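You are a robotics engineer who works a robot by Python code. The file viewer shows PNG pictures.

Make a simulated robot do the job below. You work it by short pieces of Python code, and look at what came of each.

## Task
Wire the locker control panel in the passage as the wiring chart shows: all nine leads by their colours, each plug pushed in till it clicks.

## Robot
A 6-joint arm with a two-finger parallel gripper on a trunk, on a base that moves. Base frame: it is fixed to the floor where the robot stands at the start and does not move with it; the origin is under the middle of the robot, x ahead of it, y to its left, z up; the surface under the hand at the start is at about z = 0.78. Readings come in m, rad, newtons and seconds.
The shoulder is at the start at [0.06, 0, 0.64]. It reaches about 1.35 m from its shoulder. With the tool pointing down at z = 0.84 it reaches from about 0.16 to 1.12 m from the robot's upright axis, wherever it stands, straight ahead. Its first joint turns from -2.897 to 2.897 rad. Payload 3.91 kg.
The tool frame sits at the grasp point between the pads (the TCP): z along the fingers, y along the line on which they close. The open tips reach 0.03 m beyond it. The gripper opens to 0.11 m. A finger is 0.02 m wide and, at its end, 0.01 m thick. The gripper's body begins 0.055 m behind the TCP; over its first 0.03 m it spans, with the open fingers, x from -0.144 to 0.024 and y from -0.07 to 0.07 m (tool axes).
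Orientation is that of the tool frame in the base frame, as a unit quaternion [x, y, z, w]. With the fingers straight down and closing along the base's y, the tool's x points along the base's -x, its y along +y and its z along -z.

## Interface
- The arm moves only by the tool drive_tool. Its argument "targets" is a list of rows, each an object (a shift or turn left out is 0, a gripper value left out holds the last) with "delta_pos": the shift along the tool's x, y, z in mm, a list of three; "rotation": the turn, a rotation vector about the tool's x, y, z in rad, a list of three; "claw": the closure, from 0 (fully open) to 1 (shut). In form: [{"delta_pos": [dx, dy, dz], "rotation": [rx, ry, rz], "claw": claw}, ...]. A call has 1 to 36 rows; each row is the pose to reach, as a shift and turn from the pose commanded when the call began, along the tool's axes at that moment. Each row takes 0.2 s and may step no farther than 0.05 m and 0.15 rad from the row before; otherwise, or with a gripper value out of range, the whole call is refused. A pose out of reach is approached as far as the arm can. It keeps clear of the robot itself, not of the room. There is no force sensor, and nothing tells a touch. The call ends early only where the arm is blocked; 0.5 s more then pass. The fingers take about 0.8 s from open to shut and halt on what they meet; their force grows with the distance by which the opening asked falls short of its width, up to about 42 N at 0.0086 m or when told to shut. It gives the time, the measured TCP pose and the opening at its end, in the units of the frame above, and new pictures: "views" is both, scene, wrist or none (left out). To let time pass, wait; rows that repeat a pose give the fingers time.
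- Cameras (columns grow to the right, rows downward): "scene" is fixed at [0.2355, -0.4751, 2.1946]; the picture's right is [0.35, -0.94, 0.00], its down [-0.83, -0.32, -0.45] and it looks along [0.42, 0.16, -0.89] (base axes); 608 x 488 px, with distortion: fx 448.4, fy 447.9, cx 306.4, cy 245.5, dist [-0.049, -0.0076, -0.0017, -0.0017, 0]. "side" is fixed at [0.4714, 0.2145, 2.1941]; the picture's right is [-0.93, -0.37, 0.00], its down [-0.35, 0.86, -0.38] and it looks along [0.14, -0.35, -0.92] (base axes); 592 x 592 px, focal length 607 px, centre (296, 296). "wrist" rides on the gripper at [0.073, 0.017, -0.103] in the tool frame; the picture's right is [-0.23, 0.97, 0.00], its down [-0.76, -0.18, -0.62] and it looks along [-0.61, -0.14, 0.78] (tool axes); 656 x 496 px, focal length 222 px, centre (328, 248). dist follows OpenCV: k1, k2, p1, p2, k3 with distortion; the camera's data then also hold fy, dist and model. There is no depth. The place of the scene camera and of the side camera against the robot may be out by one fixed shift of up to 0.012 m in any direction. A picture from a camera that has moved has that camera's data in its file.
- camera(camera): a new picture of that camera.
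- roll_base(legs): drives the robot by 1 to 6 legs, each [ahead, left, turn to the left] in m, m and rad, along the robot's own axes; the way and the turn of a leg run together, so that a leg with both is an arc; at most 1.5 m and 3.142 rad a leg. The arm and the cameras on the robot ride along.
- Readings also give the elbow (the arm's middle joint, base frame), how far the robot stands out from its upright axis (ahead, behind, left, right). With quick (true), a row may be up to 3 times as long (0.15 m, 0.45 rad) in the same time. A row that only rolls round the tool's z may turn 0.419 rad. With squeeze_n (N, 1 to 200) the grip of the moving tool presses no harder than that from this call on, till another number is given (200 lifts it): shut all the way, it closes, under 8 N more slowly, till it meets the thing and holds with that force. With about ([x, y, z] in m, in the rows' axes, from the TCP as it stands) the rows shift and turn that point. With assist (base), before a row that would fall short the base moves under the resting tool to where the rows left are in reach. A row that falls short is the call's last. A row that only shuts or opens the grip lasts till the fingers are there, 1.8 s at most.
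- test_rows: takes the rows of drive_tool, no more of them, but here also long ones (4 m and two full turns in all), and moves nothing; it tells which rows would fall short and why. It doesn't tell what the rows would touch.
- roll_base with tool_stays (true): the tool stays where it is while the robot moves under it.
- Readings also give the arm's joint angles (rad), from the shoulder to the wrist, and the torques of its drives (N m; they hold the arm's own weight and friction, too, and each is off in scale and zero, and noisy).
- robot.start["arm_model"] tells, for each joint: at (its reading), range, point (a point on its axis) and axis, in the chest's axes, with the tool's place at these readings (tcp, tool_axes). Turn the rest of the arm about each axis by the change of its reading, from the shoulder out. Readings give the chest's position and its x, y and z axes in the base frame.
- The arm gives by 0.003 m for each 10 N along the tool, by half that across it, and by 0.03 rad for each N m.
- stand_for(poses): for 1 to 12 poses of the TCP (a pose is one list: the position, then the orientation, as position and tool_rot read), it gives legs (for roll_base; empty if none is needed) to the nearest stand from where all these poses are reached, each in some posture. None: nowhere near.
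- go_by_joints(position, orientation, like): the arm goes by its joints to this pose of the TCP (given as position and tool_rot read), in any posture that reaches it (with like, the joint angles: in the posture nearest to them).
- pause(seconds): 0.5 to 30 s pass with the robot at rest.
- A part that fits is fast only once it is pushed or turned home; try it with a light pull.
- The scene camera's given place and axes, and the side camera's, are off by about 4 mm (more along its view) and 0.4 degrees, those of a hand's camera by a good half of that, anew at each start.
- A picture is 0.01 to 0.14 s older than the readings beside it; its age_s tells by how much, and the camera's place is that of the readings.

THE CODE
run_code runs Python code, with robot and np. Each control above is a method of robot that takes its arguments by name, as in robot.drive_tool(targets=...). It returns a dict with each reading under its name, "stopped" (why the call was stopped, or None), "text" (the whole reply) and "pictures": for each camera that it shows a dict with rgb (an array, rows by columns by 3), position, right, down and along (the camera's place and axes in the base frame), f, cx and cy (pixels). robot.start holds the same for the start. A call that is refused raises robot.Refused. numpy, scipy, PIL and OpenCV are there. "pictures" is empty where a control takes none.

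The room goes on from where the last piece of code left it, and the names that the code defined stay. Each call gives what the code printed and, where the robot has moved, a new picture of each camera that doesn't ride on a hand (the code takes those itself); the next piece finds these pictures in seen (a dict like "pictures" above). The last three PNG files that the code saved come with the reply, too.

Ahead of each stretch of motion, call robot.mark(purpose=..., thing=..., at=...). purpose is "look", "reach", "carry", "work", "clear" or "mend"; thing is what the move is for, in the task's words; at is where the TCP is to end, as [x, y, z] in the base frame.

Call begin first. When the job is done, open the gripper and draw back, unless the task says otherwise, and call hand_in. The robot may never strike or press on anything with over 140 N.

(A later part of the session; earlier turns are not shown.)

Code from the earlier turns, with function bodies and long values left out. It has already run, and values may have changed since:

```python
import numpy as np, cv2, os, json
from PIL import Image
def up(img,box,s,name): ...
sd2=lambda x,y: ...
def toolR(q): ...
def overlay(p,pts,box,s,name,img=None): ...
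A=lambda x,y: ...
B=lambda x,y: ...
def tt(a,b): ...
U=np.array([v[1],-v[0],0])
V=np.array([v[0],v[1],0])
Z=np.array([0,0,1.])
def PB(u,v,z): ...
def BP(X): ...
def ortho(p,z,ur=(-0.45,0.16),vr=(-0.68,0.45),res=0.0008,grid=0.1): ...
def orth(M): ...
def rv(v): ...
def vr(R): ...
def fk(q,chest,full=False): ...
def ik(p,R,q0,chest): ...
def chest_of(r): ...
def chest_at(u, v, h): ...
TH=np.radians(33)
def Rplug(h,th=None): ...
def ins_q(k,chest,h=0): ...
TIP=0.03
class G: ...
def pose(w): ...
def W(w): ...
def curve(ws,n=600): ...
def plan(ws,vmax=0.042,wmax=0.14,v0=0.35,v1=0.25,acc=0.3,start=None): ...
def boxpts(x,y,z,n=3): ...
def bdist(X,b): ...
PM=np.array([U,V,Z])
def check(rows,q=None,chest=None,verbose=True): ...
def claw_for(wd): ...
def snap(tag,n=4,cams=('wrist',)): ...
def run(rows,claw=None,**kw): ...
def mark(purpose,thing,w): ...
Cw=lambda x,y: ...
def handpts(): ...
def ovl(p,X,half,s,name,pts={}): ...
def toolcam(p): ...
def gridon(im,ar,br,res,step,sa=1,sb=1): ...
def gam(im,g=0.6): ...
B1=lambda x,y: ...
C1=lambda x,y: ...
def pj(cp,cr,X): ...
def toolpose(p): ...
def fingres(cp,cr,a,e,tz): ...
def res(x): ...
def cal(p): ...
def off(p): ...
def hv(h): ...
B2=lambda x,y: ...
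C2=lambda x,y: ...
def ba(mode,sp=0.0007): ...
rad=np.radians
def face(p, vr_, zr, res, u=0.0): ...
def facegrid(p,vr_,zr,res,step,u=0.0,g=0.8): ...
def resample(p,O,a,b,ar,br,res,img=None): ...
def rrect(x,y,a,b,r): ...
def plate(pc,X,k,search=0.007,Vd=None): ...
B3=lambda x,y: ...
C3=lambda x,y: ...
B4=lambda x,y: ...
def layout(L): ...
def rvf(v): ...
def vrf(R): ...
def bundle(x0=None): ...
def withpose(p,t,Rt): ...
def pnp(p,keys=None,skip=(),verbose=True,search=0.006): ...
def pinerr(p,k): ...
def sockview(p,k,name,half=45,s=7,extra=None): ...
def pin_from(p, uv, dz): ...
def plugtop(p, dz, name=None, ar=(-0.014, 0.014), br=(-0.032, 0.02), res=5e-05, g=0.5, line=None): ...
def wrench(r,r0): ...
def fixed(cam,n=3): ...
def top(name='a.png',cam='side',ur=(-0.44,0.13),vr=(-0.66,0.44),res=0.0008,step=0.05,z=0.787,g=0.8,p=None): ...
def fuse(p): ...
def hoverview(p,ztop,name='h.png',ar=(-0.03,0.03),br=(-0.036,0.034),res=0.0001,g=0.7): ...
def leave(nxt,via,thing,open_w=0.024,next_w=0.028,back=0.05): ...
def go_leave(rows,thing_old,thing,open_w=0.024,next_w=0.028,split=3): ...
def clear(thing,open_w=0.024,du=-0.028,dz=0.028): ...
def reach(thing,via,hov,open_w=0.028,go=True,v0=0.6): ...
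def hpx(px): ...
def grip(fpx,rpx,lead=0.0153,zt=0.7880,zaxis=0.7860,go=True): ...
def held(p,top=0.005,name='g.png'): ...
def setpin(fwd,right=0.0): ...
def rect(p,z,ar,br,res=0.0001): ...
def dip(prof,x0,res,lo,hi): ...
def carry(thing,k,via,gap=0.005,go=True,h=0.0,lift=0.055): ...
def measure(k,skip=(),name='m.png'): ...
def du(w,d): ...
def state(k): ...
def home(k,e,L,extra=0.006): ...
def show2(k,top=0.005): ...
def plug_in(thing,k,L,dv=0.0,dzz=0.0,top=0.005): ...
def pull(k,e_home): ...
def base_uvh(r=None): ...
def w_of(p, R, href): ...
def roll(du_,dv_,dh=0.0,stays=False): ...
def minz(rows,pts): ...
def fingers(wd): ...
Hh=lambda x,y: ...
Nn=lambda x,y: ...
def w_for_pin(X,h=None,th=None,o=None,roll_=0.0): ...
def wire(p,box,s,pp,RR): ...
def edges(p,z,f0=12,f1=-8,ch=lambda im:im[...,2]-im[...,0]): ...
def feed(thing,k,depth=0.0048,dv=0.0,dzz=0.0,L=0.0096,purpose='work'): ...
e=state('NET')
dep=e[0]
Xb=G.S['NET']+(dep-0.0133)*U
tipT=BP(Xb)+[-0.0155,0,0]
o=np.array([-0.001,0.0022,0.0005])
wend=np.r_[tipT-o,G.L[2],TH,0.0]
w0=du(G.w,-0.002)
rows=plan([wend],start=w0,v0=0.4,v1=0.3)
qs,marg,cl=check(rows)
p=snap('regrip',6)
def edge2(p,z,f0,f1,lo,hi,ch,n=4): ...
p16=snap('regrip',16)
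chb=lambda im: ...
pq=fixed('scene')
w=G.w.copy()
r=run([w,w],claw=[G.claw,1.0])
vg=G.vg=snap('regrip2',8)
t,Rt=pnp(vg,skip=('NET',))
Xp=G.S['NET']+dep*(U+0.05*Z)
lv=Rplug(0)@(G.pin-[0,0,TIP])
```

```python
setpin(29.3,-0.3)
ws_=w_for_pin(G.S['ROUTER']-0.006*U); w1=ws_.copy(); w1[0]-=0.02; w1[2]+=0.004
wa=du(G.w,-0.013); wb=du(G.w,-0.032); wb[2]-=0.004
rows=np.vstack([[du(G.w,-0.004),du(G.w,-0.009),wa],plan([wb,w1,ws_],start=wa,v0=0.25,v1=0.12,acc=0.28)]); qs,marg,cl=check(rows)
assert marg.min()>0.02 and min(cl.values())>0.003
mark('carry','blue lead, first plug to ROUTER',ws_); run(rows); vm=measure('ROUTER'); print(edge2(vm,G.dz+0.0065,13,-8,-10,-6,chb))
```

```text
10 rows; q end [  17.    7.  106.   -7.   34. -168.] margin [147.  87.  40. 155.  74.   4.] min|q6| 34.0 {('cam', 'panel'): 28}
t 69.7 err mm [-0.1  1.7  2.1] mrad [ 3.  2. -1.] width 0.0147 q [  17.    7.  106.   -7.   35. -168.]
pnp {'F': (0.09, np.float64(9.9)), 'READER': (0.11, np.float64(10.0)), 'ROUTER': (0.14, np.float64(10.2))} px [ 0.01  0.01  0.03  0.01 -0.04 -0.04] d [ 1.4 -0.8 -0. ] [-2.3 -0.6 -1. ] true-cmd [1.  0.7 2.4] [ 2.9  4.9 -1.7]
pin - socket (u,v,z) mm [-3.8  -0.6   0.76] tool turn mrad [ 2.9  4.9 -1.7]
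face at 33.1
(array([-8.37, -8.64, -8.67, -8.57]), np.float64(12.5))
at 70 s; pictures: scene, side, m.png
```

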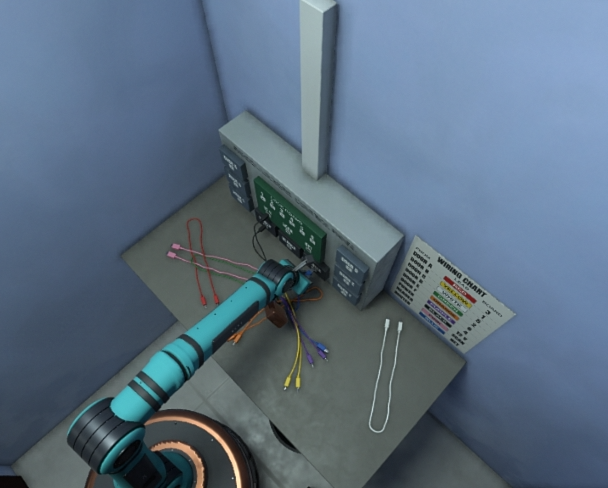

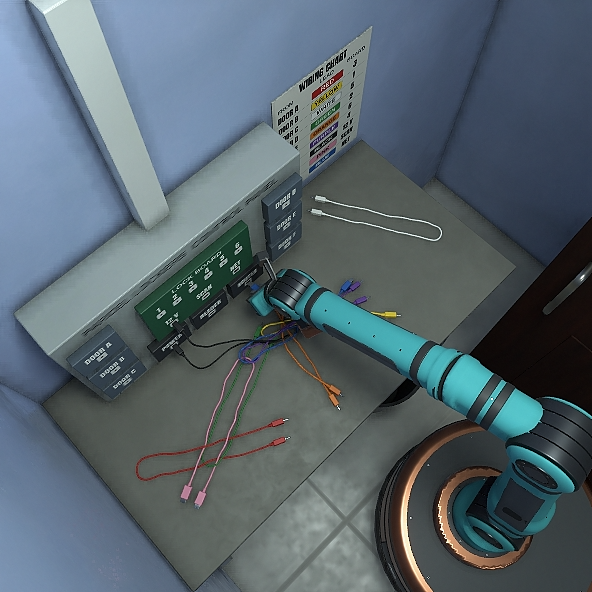

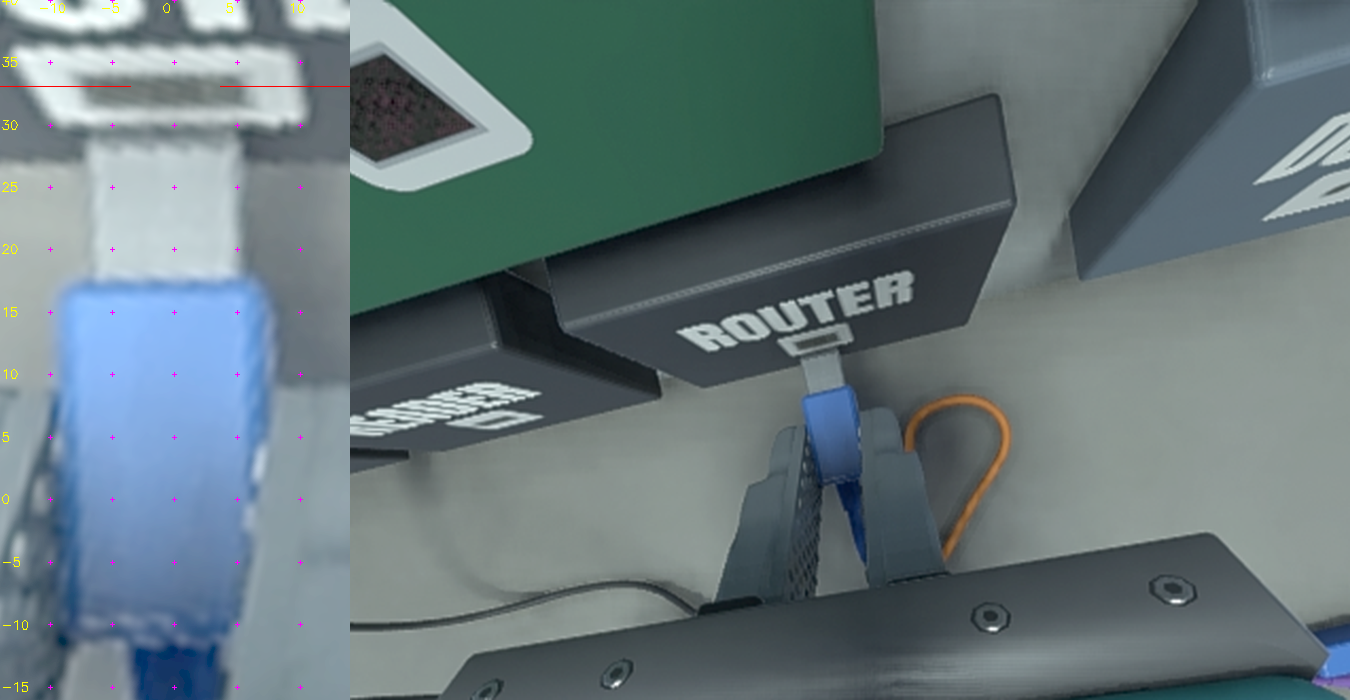

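```python
def plug_in(thing,k,L,dv=0.0,dzz=0.0,top=0.005,extra=0.0065,depth=0.0052):
    e=feed(thing,k,dv=dv,dzz=dzz,L=L,depth=depth)
    if e[0]<0.0021: print('NOT ENTERED'); Image.fromarray(plugtop(G.vs,G.dz,br=(-0.04,0.016),res=0.00008,line=k)).save('m.png'); return False
    eh=G.eh=home(k,e,L,extra)
    if eh[0]<L-0.0007: print('NOT HOME'); show2(k,top); return False
    ep=pull(k,eh); show2(k,top); ok=abs(ep[0]-eh[0])<0.0004; print('holds' if ok else 'MOVED'); return ok
ok=plug_in('push blue plug into ROUTER','ROUTER',0.0132,dv=-0.00015,top=0.006,extra=0.0072)
```

```text
t 71.0 err mm [-2.8  1.3  2.1] mrad [ 1.  1. -3.] width 0.0147 q [  17.    7.  105.   -7.   35. -167.]
pin - socket (u,v,z) mm [ 2.48  0.01 -0.03] tool turn mrad [ 2.8  4.4 -3.1]
   force [-1.1 -1.1 -0.1] ['F', 'READER']
t 72.4 err mm [-7.5  2.4  2.2] mrad [ 0. 10. -5.] width 0.0147 q [  17.    9.  103.   -7.   36. -168.]
pin - socket (u,v,z) mm [12.59  0.07 -0.27] tool turn mrad [ 0.6 13.7 -3.4]
   force [-19.1  -2.9   1. ] ['F', 'NET']
t 73.2 err mm [2.7 2.2 0.4] mrad [  3. -11.  -1.] width 0.0147 q [  17.    8.  105.   -7.   34. -168.]
pin - socket (u,v,z) mm [12.4   0.13 -0.17] tool turn mrad [ 4.1 -5.3  2.6]
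   force [11.1  2.  -0.5] ['F', 'NET']
face at 16.63
face at 16.93
holds
at 73 s; pictures: scene, side, m.png
```

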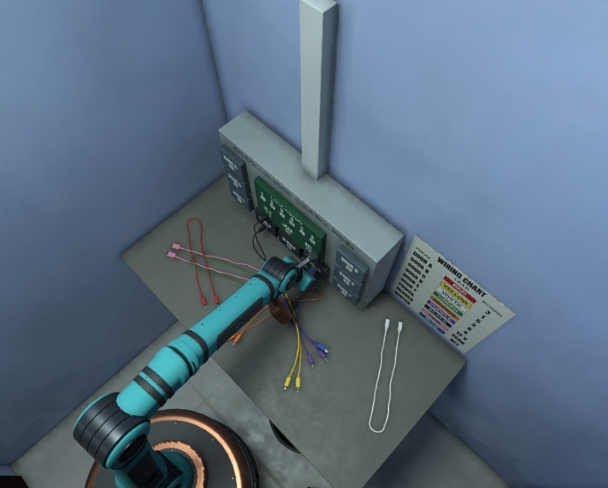

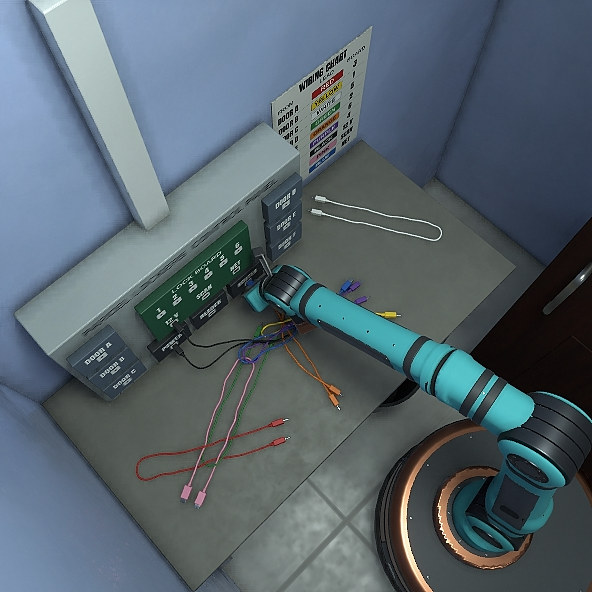

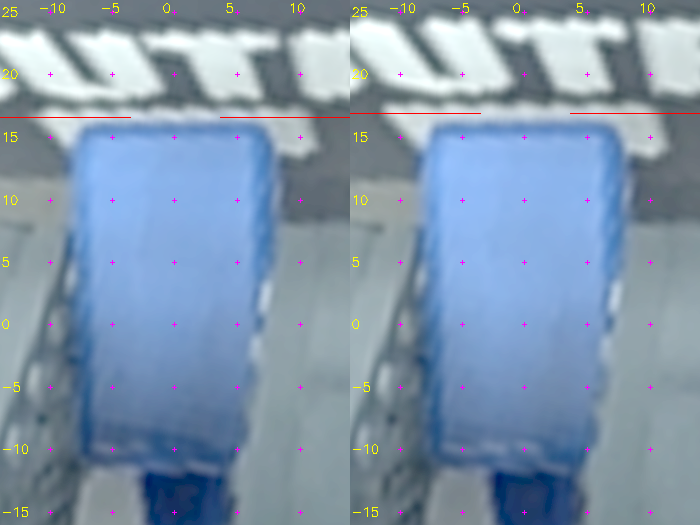

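```python
def pull(k,e_home):
    d=0.00034*(-G.F[0]+5.0); r=run([du(G.w,-d*0.6),du(G.w,-d)]); e=state(k); return e
def clear(thing,open_w=0.024,du_=-0.03,dz=0.03,relax=None):
    relax=0.00034*max(G.F[0],0)+0.0004 if relax is None else relax
    w0=du(G.w,relax); w1=w0.copy(); w1[0]+=du_; w1[2]+=dz; rows=plan([w1],v0=0.3,v1=0.8,start=w0); mark('clear',thing,w1)
    return run(np.vstack([[w0],[w0],rows]),claw=[G.claw]+[claw_for(open_w)]*(len(rows)+1))
G.done.add('ROUTER'); clear('blue lead, plug in ROUTER',open_w=0.027,du_=-0.04,dz=0.05)
p=snap('after',6); pnp(p)
Image.fromarray(np.hstack([top(None,ur=(-0.26,-0.06),vr=(-0.40,-0.2),res=0.0003,step=0.02),top(None,'scene',ur=(-0.26,-0.06),vr=(-0.40,-0.2),res=0.0003,step=0.02)])).save('a.png')
up(gam(p['rgb'],0.8),(200,60,656,330),2.5,'b.png')
```

```text
t 74.9 err mm [1.  4.6 0.3] mrad [3. 6. 2.] width 0.0271 q [  16.    4.  104.   -6.   40. -168.]
pnp {'F': (0.08, np.float64(9.9)), 'NET': (0.08, np.float64(9.6)), 'READER': (0.09, np.float64(10.0))} px [ 0.   -0.02  0.01  0.02 -0.01 -0.04] d [ 0.8 -1.  -0.4] [-0.8 -3.2 -0.1] true-cmd [0.9 2.9 1.3] [4.5 6.3 0.7]
at 75 s; pictures: scene, side, a.png, b.png
```

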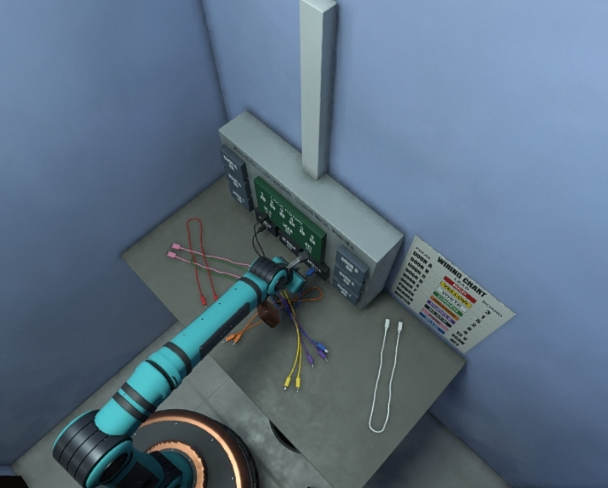

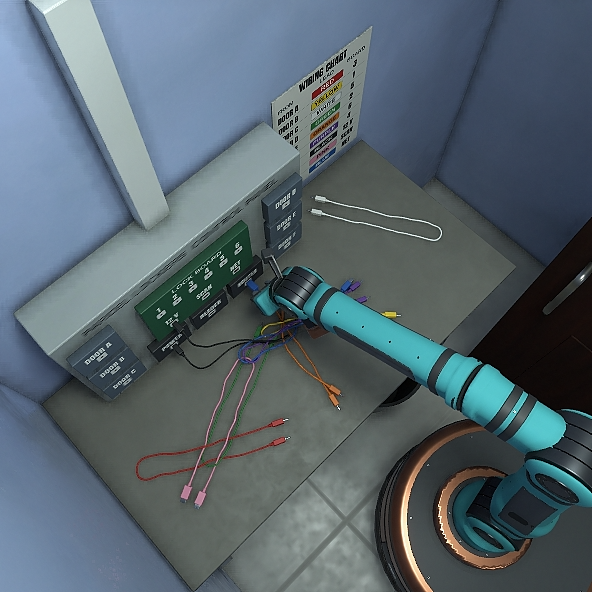

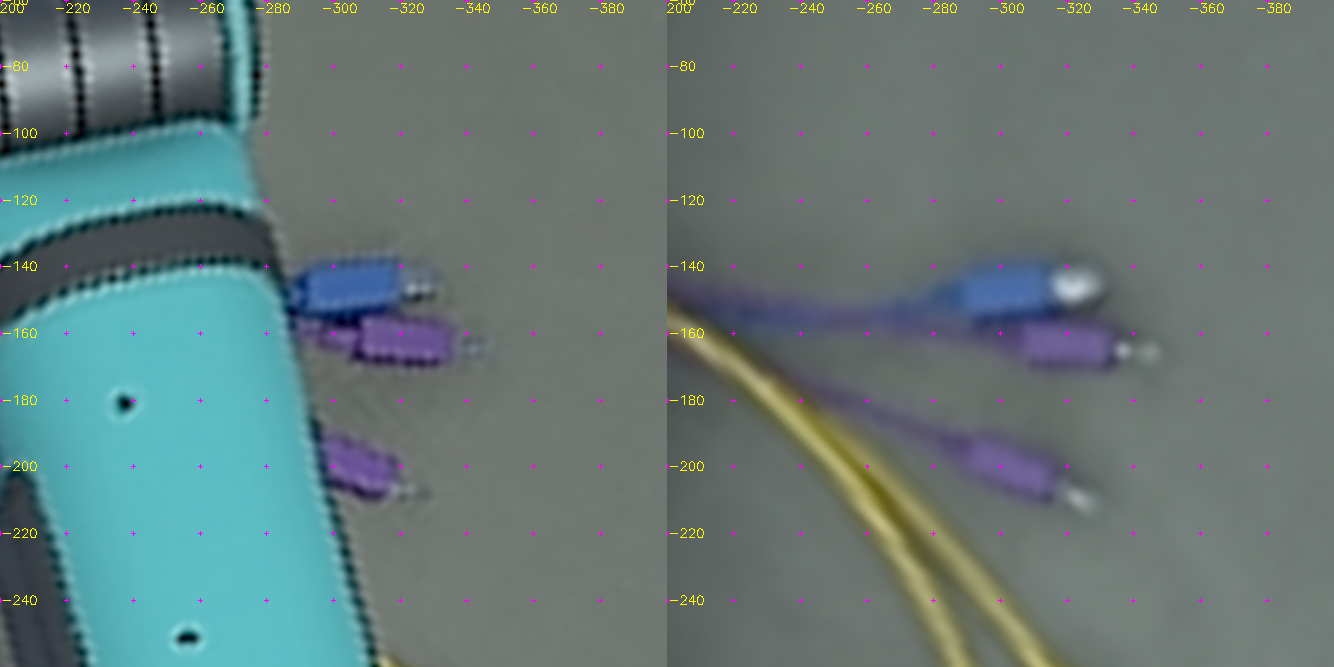

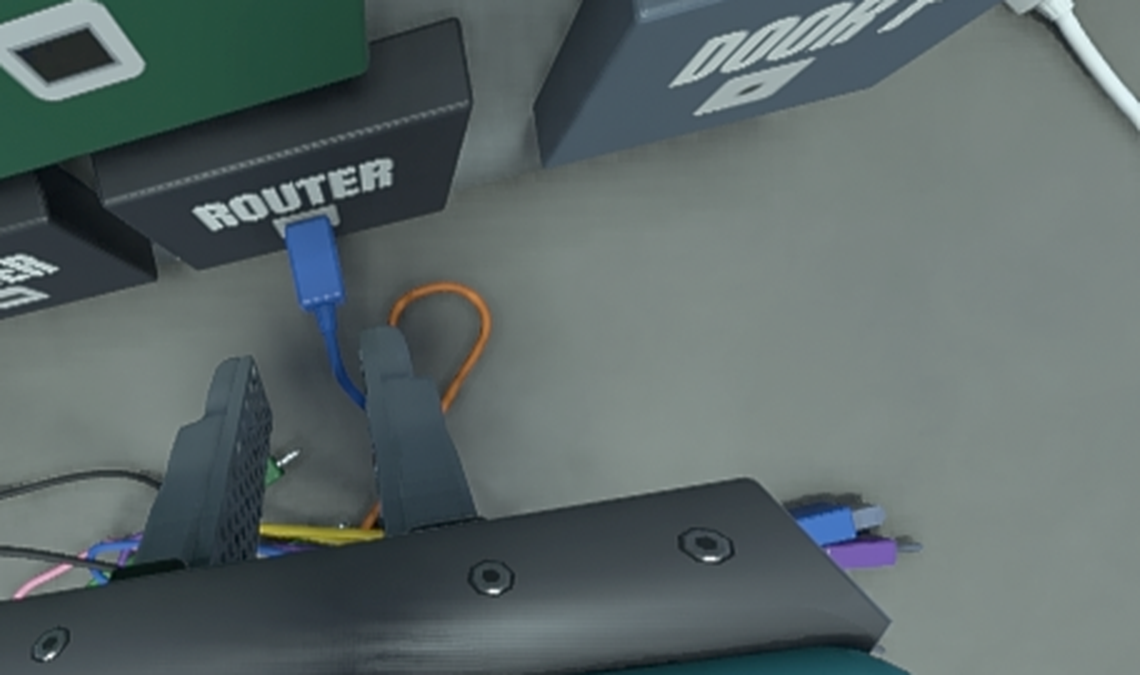

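```python
vh=reach('blue lead, second plug',[[-0.11,-0.22,0.915,rad(-55),TH],[-0.143,-0.325,0.86,rad(-87),TH]],[-0.143,-0.325,0.812,rad(-87),TH],open_w=0.044)
hoverview(vh,0.792); pnp(vh); up(gam(vh['rgb'],0.8),(190,110,470,290),4,'a.png')
```

```text
14 rows; q end [ 24.   8. 109. -36.  66. -76.] margin [140.  86.  38. 128.  47.  11.] min|q6| 40.0 {}
t 78.0 err mm [-1.4  2.4 -0.5] mrad [ 1.  2. -4.] width 0.0438 q [ 23.   8. 109. -36.  66. -76.]
no plates
at 78 s; pictures: scene, side, h.png, a.png
```

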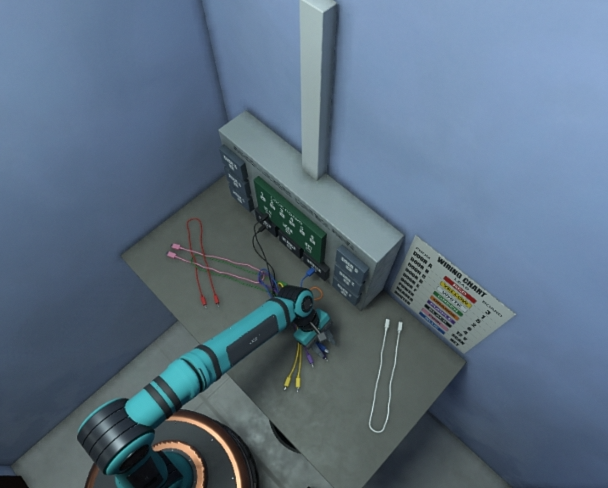

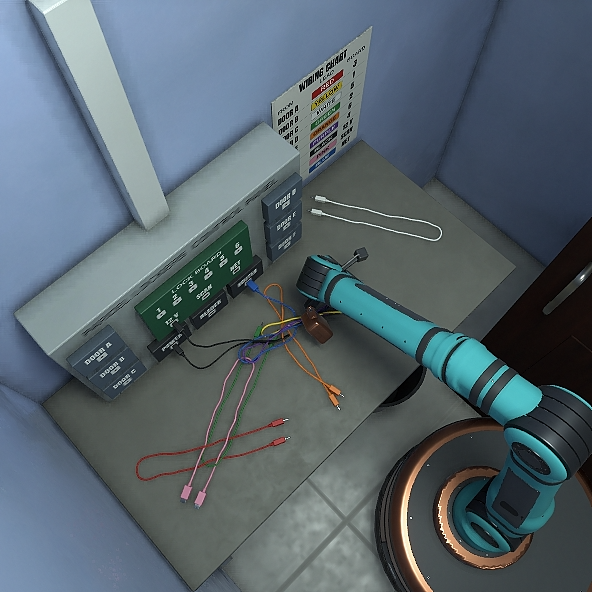

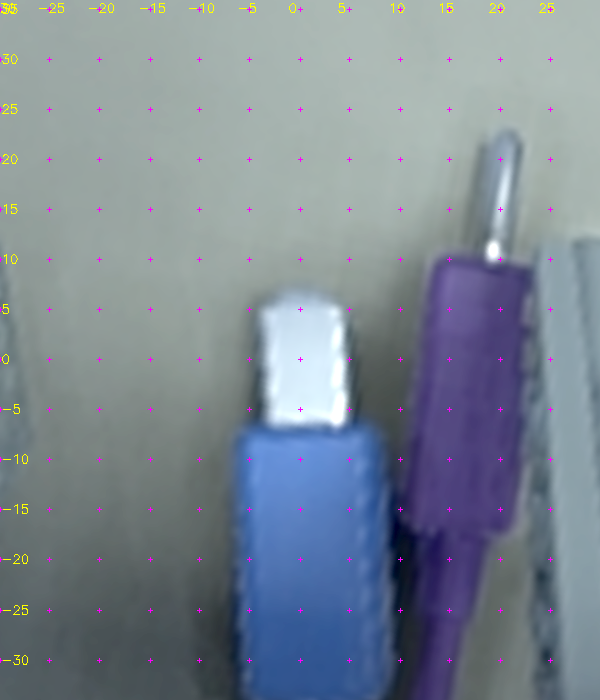

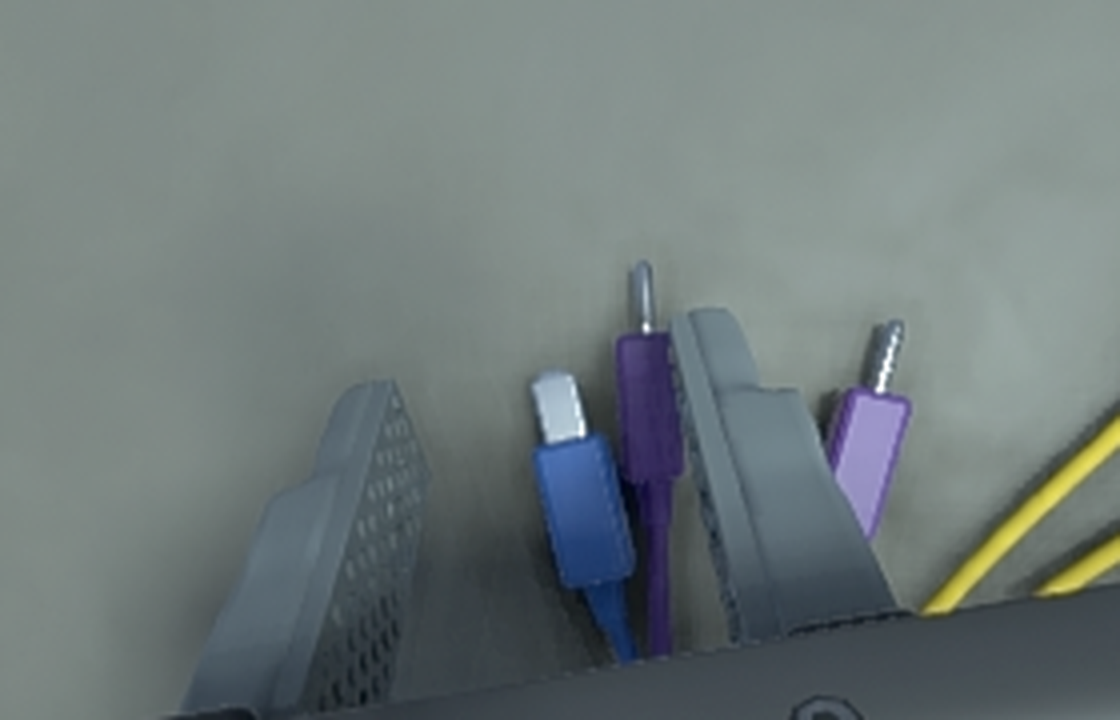

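```python
def hw(r_,f_,z,dh=0.0):
    O,f,rt,h=G.hv; t,Rt=fuse(G.vh); o=PM@(t-G.vh['cmd'][0]); o=np.r_[0.6*o[:2]+0.4*G.oc[:2],G.oc[2]]
    X=BP(O+r_/1000*rt+f_/1000*f); X[2]=z; return np.r_[X-o,h+dh,TH,0]
hoverview(vh,0.792,None)
zt=0.7878
r1=plan([hw(-13.5,26,0.812),hw(-13.5,25.5,zt)],vmax=0.016,v1=0.4)
r2=np.array([hw(-7,25.5,zt),hw(2,25.5,zt),hw(8,24.5,zt),hw(1,21,zt),hw(-4,12,zt),hw(-4.5,0,zt),hw(-4,-12,zt),hw(-2,-19.5,zt),hw(1,-22.2,zt)])
rows=np.vstack([r1,r2]); check(rows)
cl=[claw_for(0.032)]*(len(rows)-2)+[claw_for(0.028),claw_for(0.022)]
mark('mend','nudge the purple plug away from the blue one',rows[-1]); r=run(rows,claw=cl)
vh=G.vh=snap('pre',6); hoverview(vh,0.7945); up(gam(vh['rgb'],0.8),(190,110,470,290),3,'a.png')
```

```text
14 rows; q end [ 22.   9. 111. -37.  65. -73.] margin [138.  93.  36. 126.  49.  95.] min|q6| 63.0 {('copper', 'table'): 19}
t 81.2 err mm [-1.6  2.   1.6] mrad [-5. 12.  2.] width 0.0217 q [ 21.   9. 111. -37.  66. -73.]
at 81 s; pictures: scene, side, h.png, a.png
```

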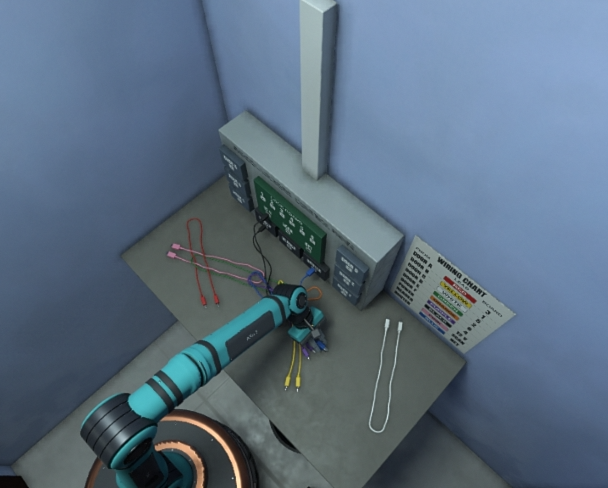

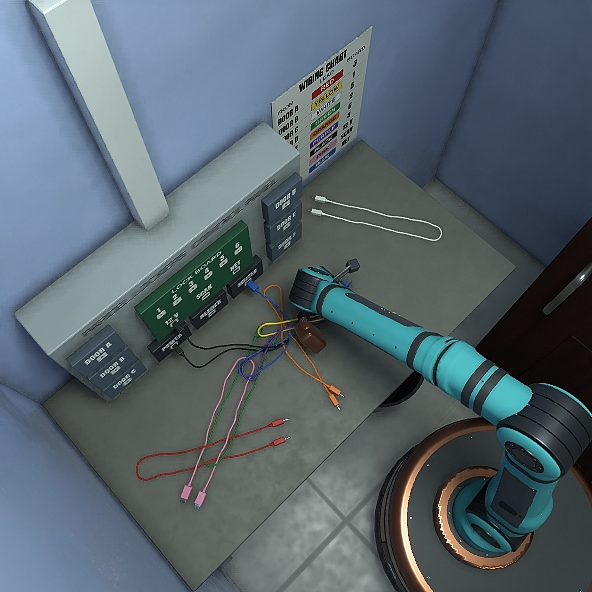

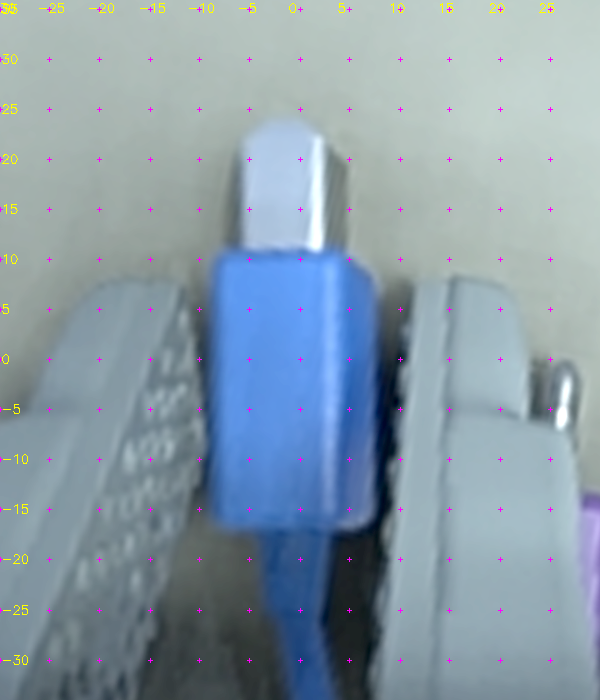

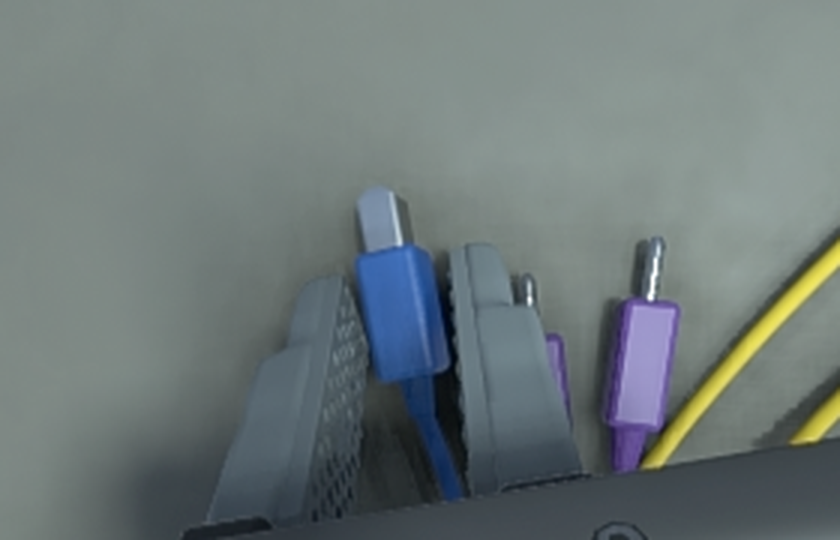

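```python
ref_b1=[p for p in G.views if p['tag']=='grip'][-1]
w=G.w.copy(); O,f,rt,h=G.hv; w[:3]+=PM@(-0.0045*f-0.0005*rt)
mark('reach','blue lead, second plug',w)
r=run([w,w],claw=[G.claw,1.0]); vg=G.vg=snap('grip',8); t,Rt=fuse(vg); print(BP(t+TIP*Rt[:,2]),wrench(r,vh['r']))
Image.fromarray(np.hstack([plugtop(p,0.0075,br=(-0.034,0.022),res=0.00008) for p in (ref_b1,vg)])).save('g.png')
for p in (ref_b1,vg): print(edge2(p,0.0075,13,-8,-8.5,-4.5,chb))
```

```text
t 82.0 err mm [-1.6  1.4  0.6] mrad [1. 9. 2.] width 0.0128 q [ 21.   9. 111. -37.  66. -73.]
[-0.1467 -0.2965  0.788 ] [-1.5  3.1 -5.2]
(array([-7.23, -7.14, -6.96, -6.89]), np.float64(-22.4))
(array([-6.93, -7.06, -7.02, -6.84]), np.float64(-6.1))
at 82 s; pictures: scene, side, g.png
```

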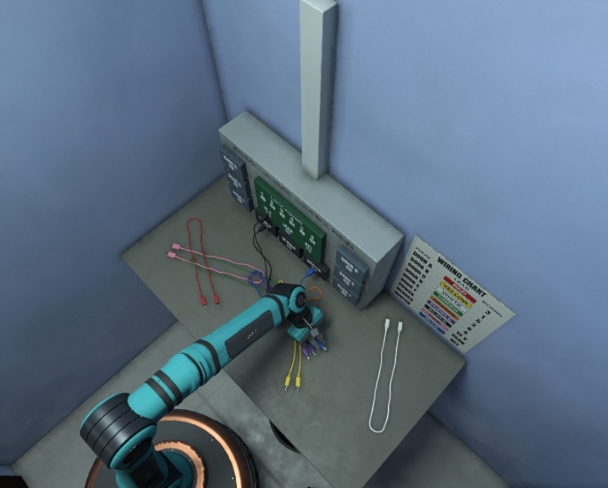

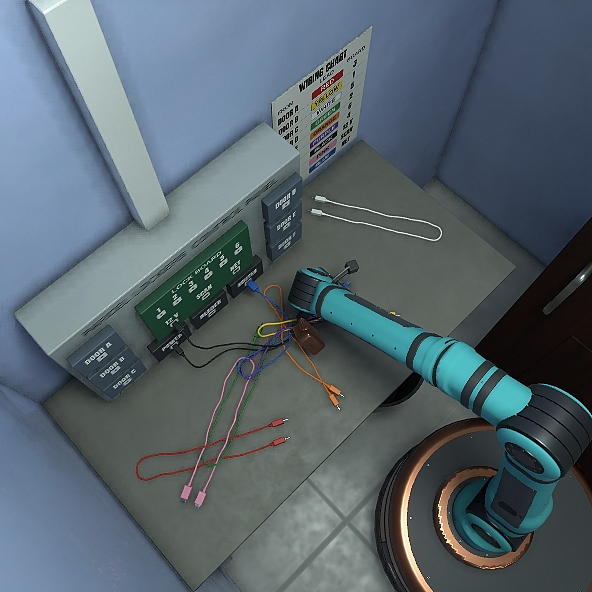

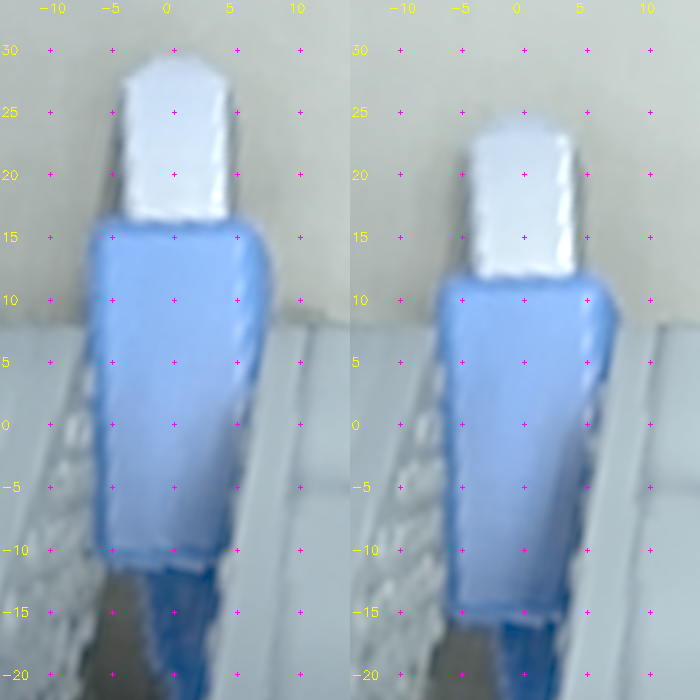

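```python
G.dz=0.0002; setpin(25.2,0.0)
ro=rad(-89.3); ws_=w_for_pin(G.S['NET']-0.0065*U,roll_=ro,o=np.array([-0.0005,0.0025,0.0002])); w1=ws_.copy(); w1[0]-=0.03; w1[2]+=0.012
w0=G.w.copy(); w0[2]+=0.06
rows=plan([w0,[-0.14,-0.21,0.93,rad(-45),TH,rad(-22)],[-0.10,-0.12,0.985,rad(-3),TH,rad(-75)],w1,ws_],v1=0.12,acc=0.28); qs,marg,cl=check(rows)
assert marg.min()>0.02 and min(cl.values())>0.003
mark('carry','blue lead, second plug to NET',ws_); run(rows); vm=measure('NET')
ps=fixed('side'); t,Rt=vm['pose']; ax=Rt@Rplug(0).T@U; Xn=t+Rt@G.pin
ovl(ps,Xn-0.02*ax,22,16,'a.png',{'n':Xn,'r':Xn-0.05*ax,'s':G.S['NET']})
```

```text
21 rows; q end [  -1.   16.  104.  -93.   83. -149.] margin [143.  89.  37.  71.  32.  22.] min|q6| 66.0 {('copper', 'table'): 33, ('cam', 'panel'): 25}
t 87.5 err mm [-0.5  1.8  0.1] mrad [ 6.  2. -4.] width 0.0128 q [  -2.   16.  104.  -93.   83. -150.]
pnp {'SCAN': (0.08, np.float64(9.6)), 'NET': (0.12, np.float64(9.6)), '5': (0.1, np.float64(9.7)), '6': (0.09, np.float64(9.7))} px [ 0.    0.01 -0.05 -0.07 -0.01  0.02  0.05  0.  ] d [ 1.4  0.2 -1. ] [-1.  -1.1  4.8] true-cmd [ 0.3  2.1 -0.5] [ 5.2  1.4 -3. ]
pin - socket (u,v,z) mm [-5.82 -0.55 -0.92] tool turn mrad [-1553.3     2.6    -1.3]
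face at 31.02
at 87 s; pictures: scene, side, m.png, a.png
```

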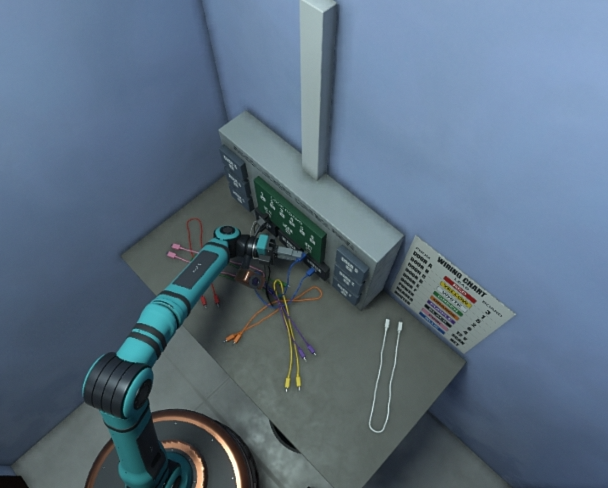

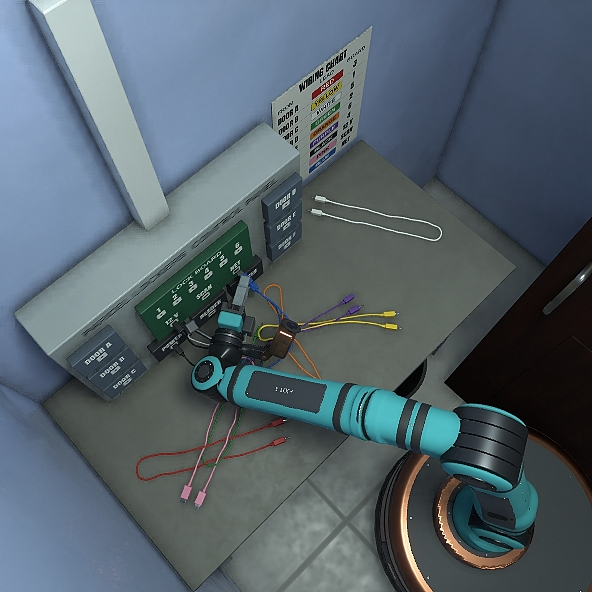

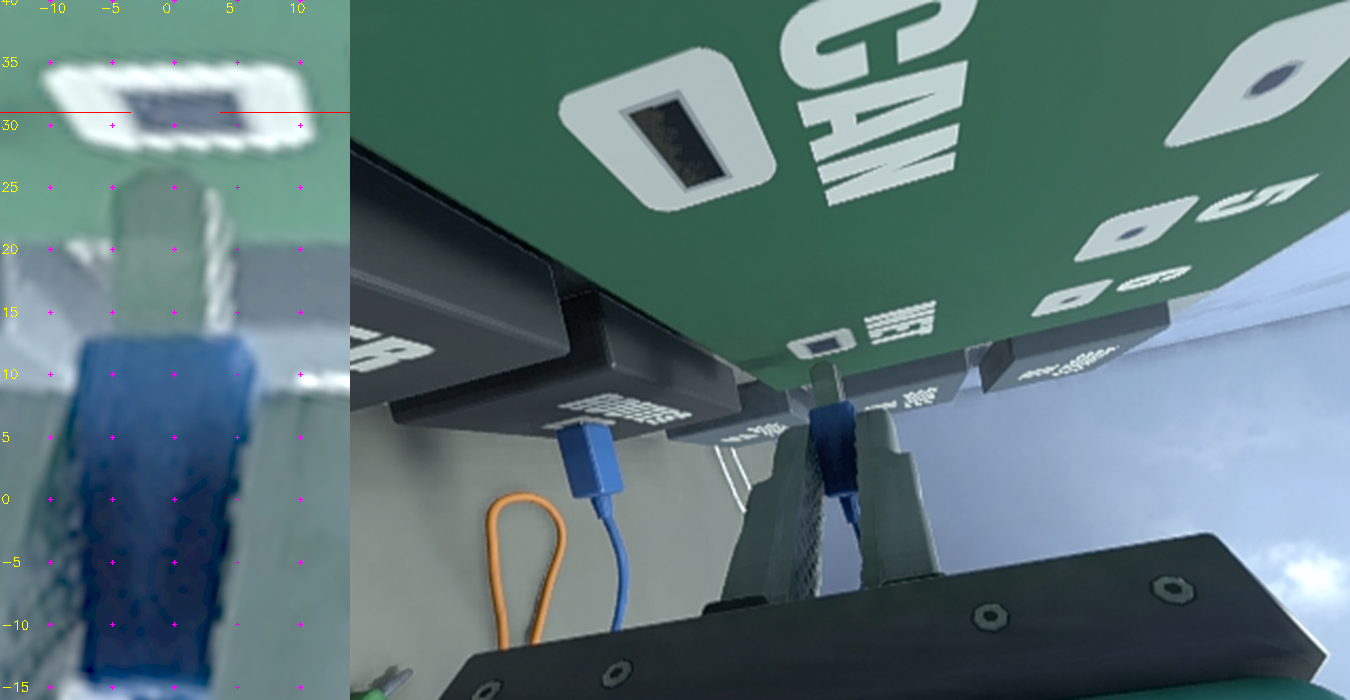

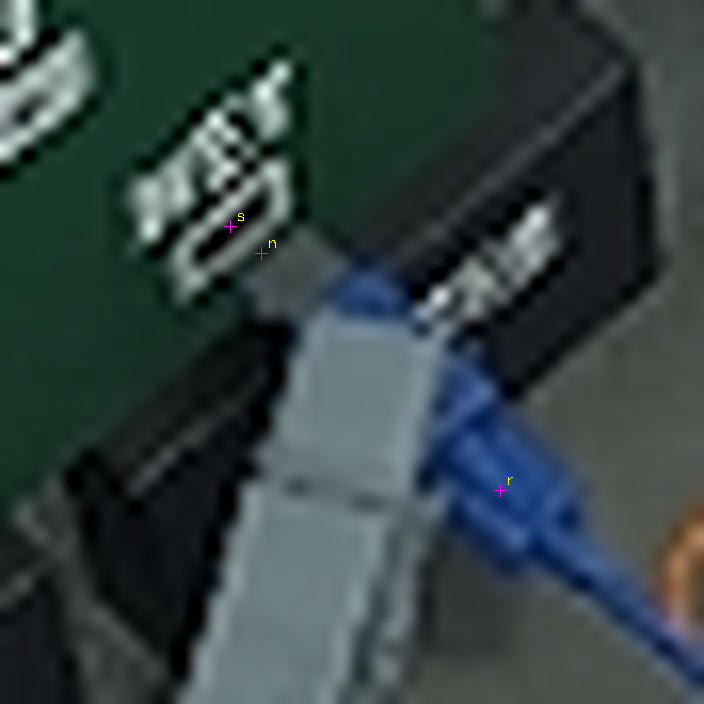

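```python
ok=plug_in('push blue plug into NET','NET',0.0126,dv=-0.0002,top=0.007,extra=0.0075,depth=0.0056)
```

```text
t 88.7 err mm [-2.   1.6  0.9] mrad [ 6.  2. -4.] width 0.0128 q [  -1.   17.  103.  -93.   83. -150.]
pin - socket (u,v,z) mm [3.86 0.64 0.44] tool turn mrad [-1552.6     6.4    -2.1]
   force [-3.7  0.7 -0.5] ['SCAN', '4', '5', '6']
t 89.9 err mm [-8.4  3.6  0.9] mrad [  4.   3. -16.] width 0.0128 q [  -1.   18.  101.  -92.   83. -151.]
pin - socket (u,v,z) mm [12.61  0.67  0.34] tool turn mrad [-1551.3    15.1   -10.9]
   force [-19.6  -0.9  -2.1] ['SCAN', '4', '5']
t 90.6 err mm [0.8 2.5 0.3] mrad [ 8.  5. -2.] width 0.0128 q [  -1.   17.  102.  -93.   83. -150.]
pin - socket (u,v,z) mm [12.74  0.7   0.37] tool turn mrad [-1552.8     2.3     1.1]
   force [ 4.8  0.8 -0.6] ['SCAN', '4', '5', '6']
face at 12.47
face at 12.45
holds
at 91 s; pictures: scene, side, m.png
```

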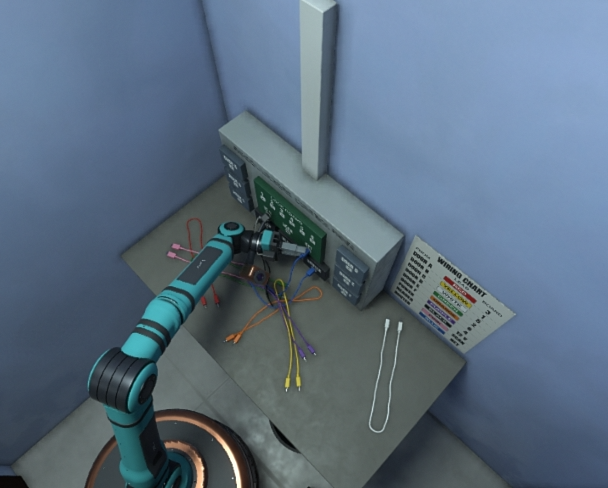

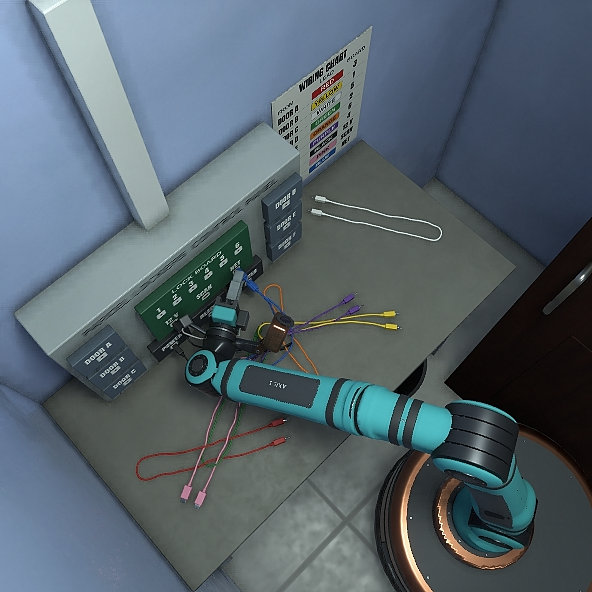

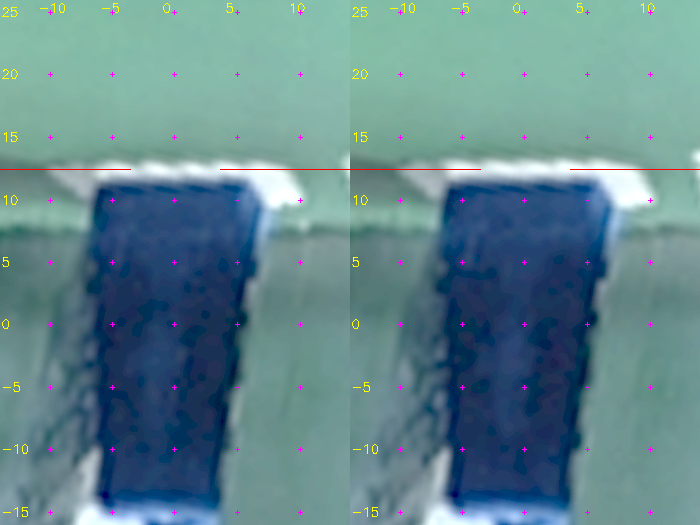

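```python
run([du(G.w,-0.0016)]); e=state('NET')
assert e[0]>0.0122
G.done.add('NET')
w0=du(G.w,0.0036); w1=w0.copy(); w1[0]-=0.016; w1[1]+=0.022; w1[5]=rad(-84); w2=w1.copy(); w2[0]-=0.03; w2[1]+=0.008; w2[2]+=0.01; w2[5]=rad(-72)
rows=plan([w1,w2],start=w0,v0=0.3,v1=0.8); check(rows); mark('clear','blue lead, plug in NET',w2)
run(np.vstack([[w0],[w0],rows]),claw=[1.0]+[claw_for(0.026)]*(len(rows)+1))
wend=[-0.27,0.0,0.93,rad(-225),TH,0]
rows=plan([[-0.2,-0.05,0.99,rad(-45),TH,rad(-10)],[-0.28,-0.02,0.97,rad(-140),TH,0],wend],v0=0.6,v1=0.4); qs,marg,cl=check(rows)
assert marg.min()>0.02 and min(cl.values())>0.003
mark('reach','pink lead, first plug',[-0.25,0.305,0.786,rad(-250),TH]); run(rows,claw=claw_for(0.032))
top('a.png',vr=(-0.46,0.44),res=0.0007)
for v_ in (0.05,0.06,0.07):
    ch=chest_at(-0.845,v_,0.421); print(v_,{k:round(np.degrees(ins_q(k,ch)[5])) for k in ['READER','SCAN','4','5','6','F','C','B','A']})
```

```text
t 91.0 err mm [2.2 2.5 0.3] mrad [6. 5. 2.] width 0.0128 q [  -1.   17.  102.  -93.   82. -150.]
pin - socket (u,v,z) mm [12.71  0.73  0.37] tool turn mrad [-1551.9    -0.6     5.8]
   force [ 9.2  0.  -1.4] ['SCAN', '4', '5', '6']
4 rows; q end [  -4.   12.  101.  -79.   78. -148.] margin [160.  96.  45.  72.  33.  22.] min|q6| 78.0 {('cam', 'panel'): 11}
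t 92.9 err mm [-1.   0.1  3. ] mrad [ 0.  5. -1.] width 0.0256 q [  -4.   12.  101.  -78.   78. -149.]
33 rows; q end [ 14.   3. 102.  27.  94.  53.] margin [150.  87.  45.  90.   3.  25.] min|q6| 80.0 {}
t 99.8 err mm [-0.7  2.   1. ] mrad [-1.  8.  1.] width 0.0316 q [ 14.   3. 102.  27.  95.  53.]
0.05 {'READER': 169, 'SCAN': 171, '4': 170, '5': 165, '6': 161, 'F': 142, 'C': -157, 'B': -160, 'A': -163}
0.06 {'READER': 168, 'SCAN': 170, '4': 168, '5': 164, '6': 160, 'F': 141, 'C': -158, 'B': -161, 'A': -164}
0.07 {'READER': 166, 'SCAN': 168, '4': 167, '5': 163, '6': 159, 'F': 140, 'C': -160, 'B': -162, 'A': -165}
at 100 s; pictures: scene, side, a.png
```

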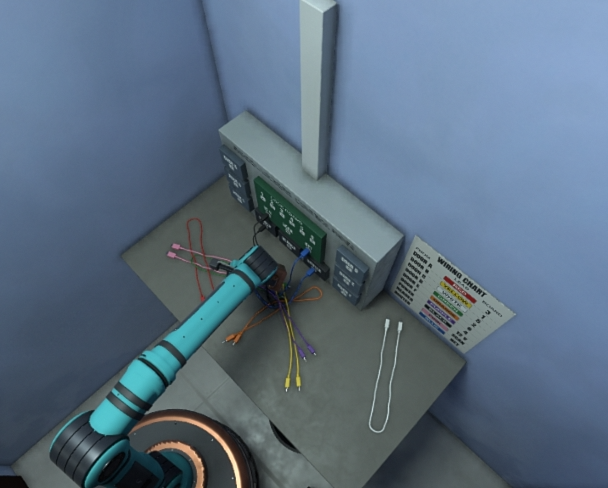

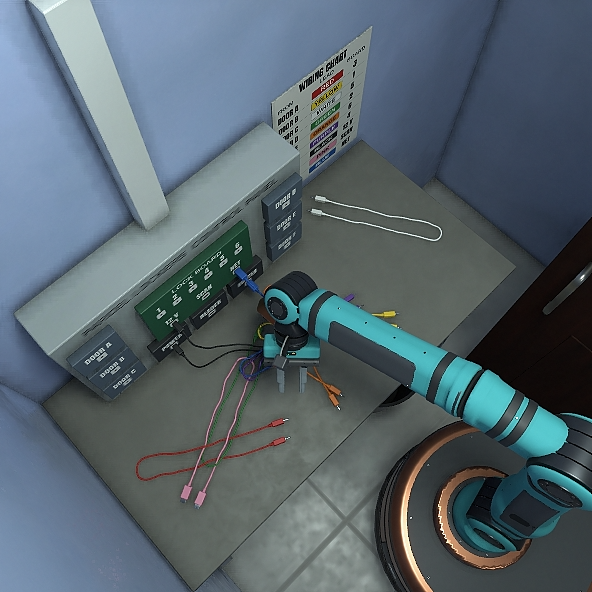

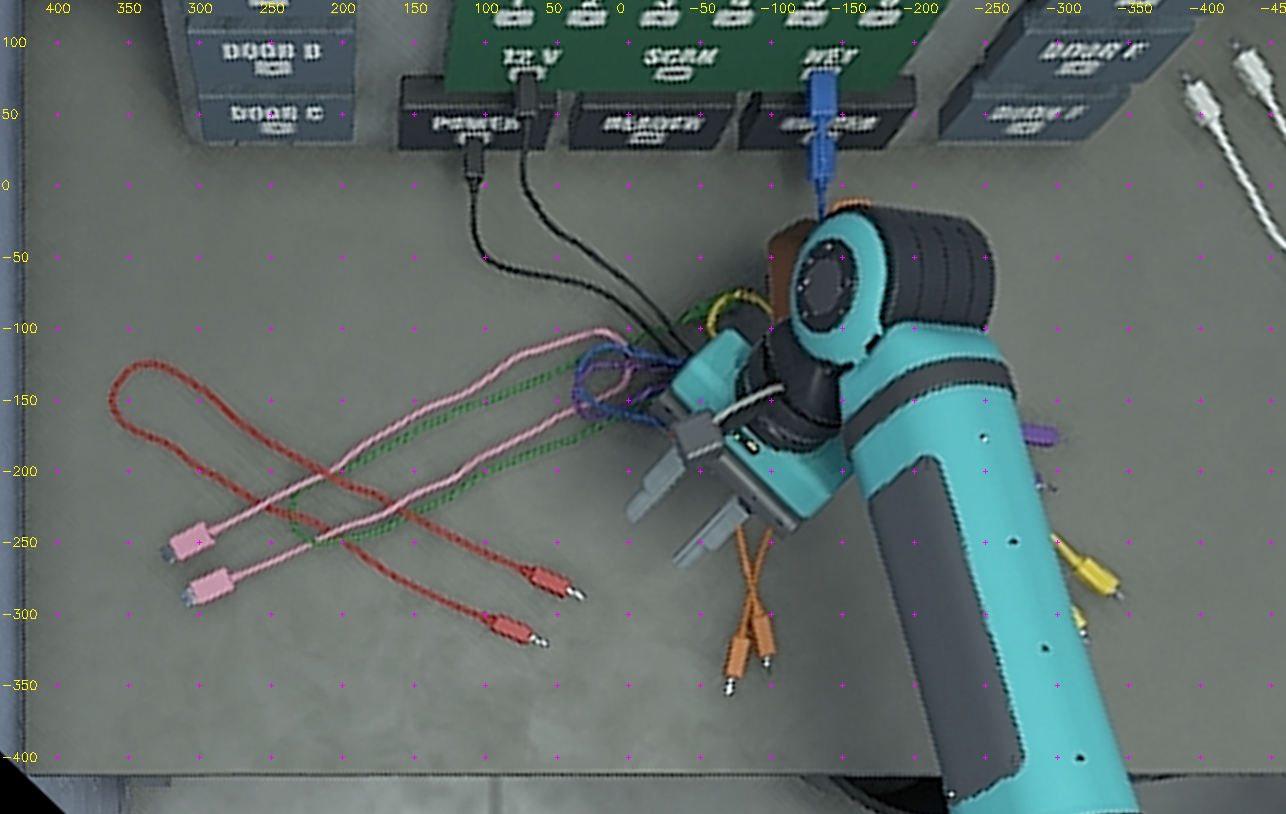

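```python
roll(0,0.295)
hp=rad(-248); 
vh=reach('pink lead, first plug',[[-0.28,0.291,0.86,hp,TH]],[-0.279,0.289,0.812,hp,TH],open_w=0.025,v0=0.35)
hoverview(vh,0.788); up(gam(vh['rgb'],0.8),(190,110,470,290),3,'a.png')
```

```text
None 102.1 base [-0.847  0.07   0.427]
moved [ -1.3 299.4  -0.3] rot left [-2.   6.8  3.4]
6 rows; q end [ 17.   2. 117.  34.  73.  63.] margin [147.  85.  30. 130.  23. 109.] min|q6| 73.0 {}
t 103.8 err mm [-3.   0.6 -0.5] mrad [1. 9. 6.] width 0.0248 q [ 17.   1. 117.  33.  74.  63.]
at 104 s; pictures: scene, side, h.png, a.png
```

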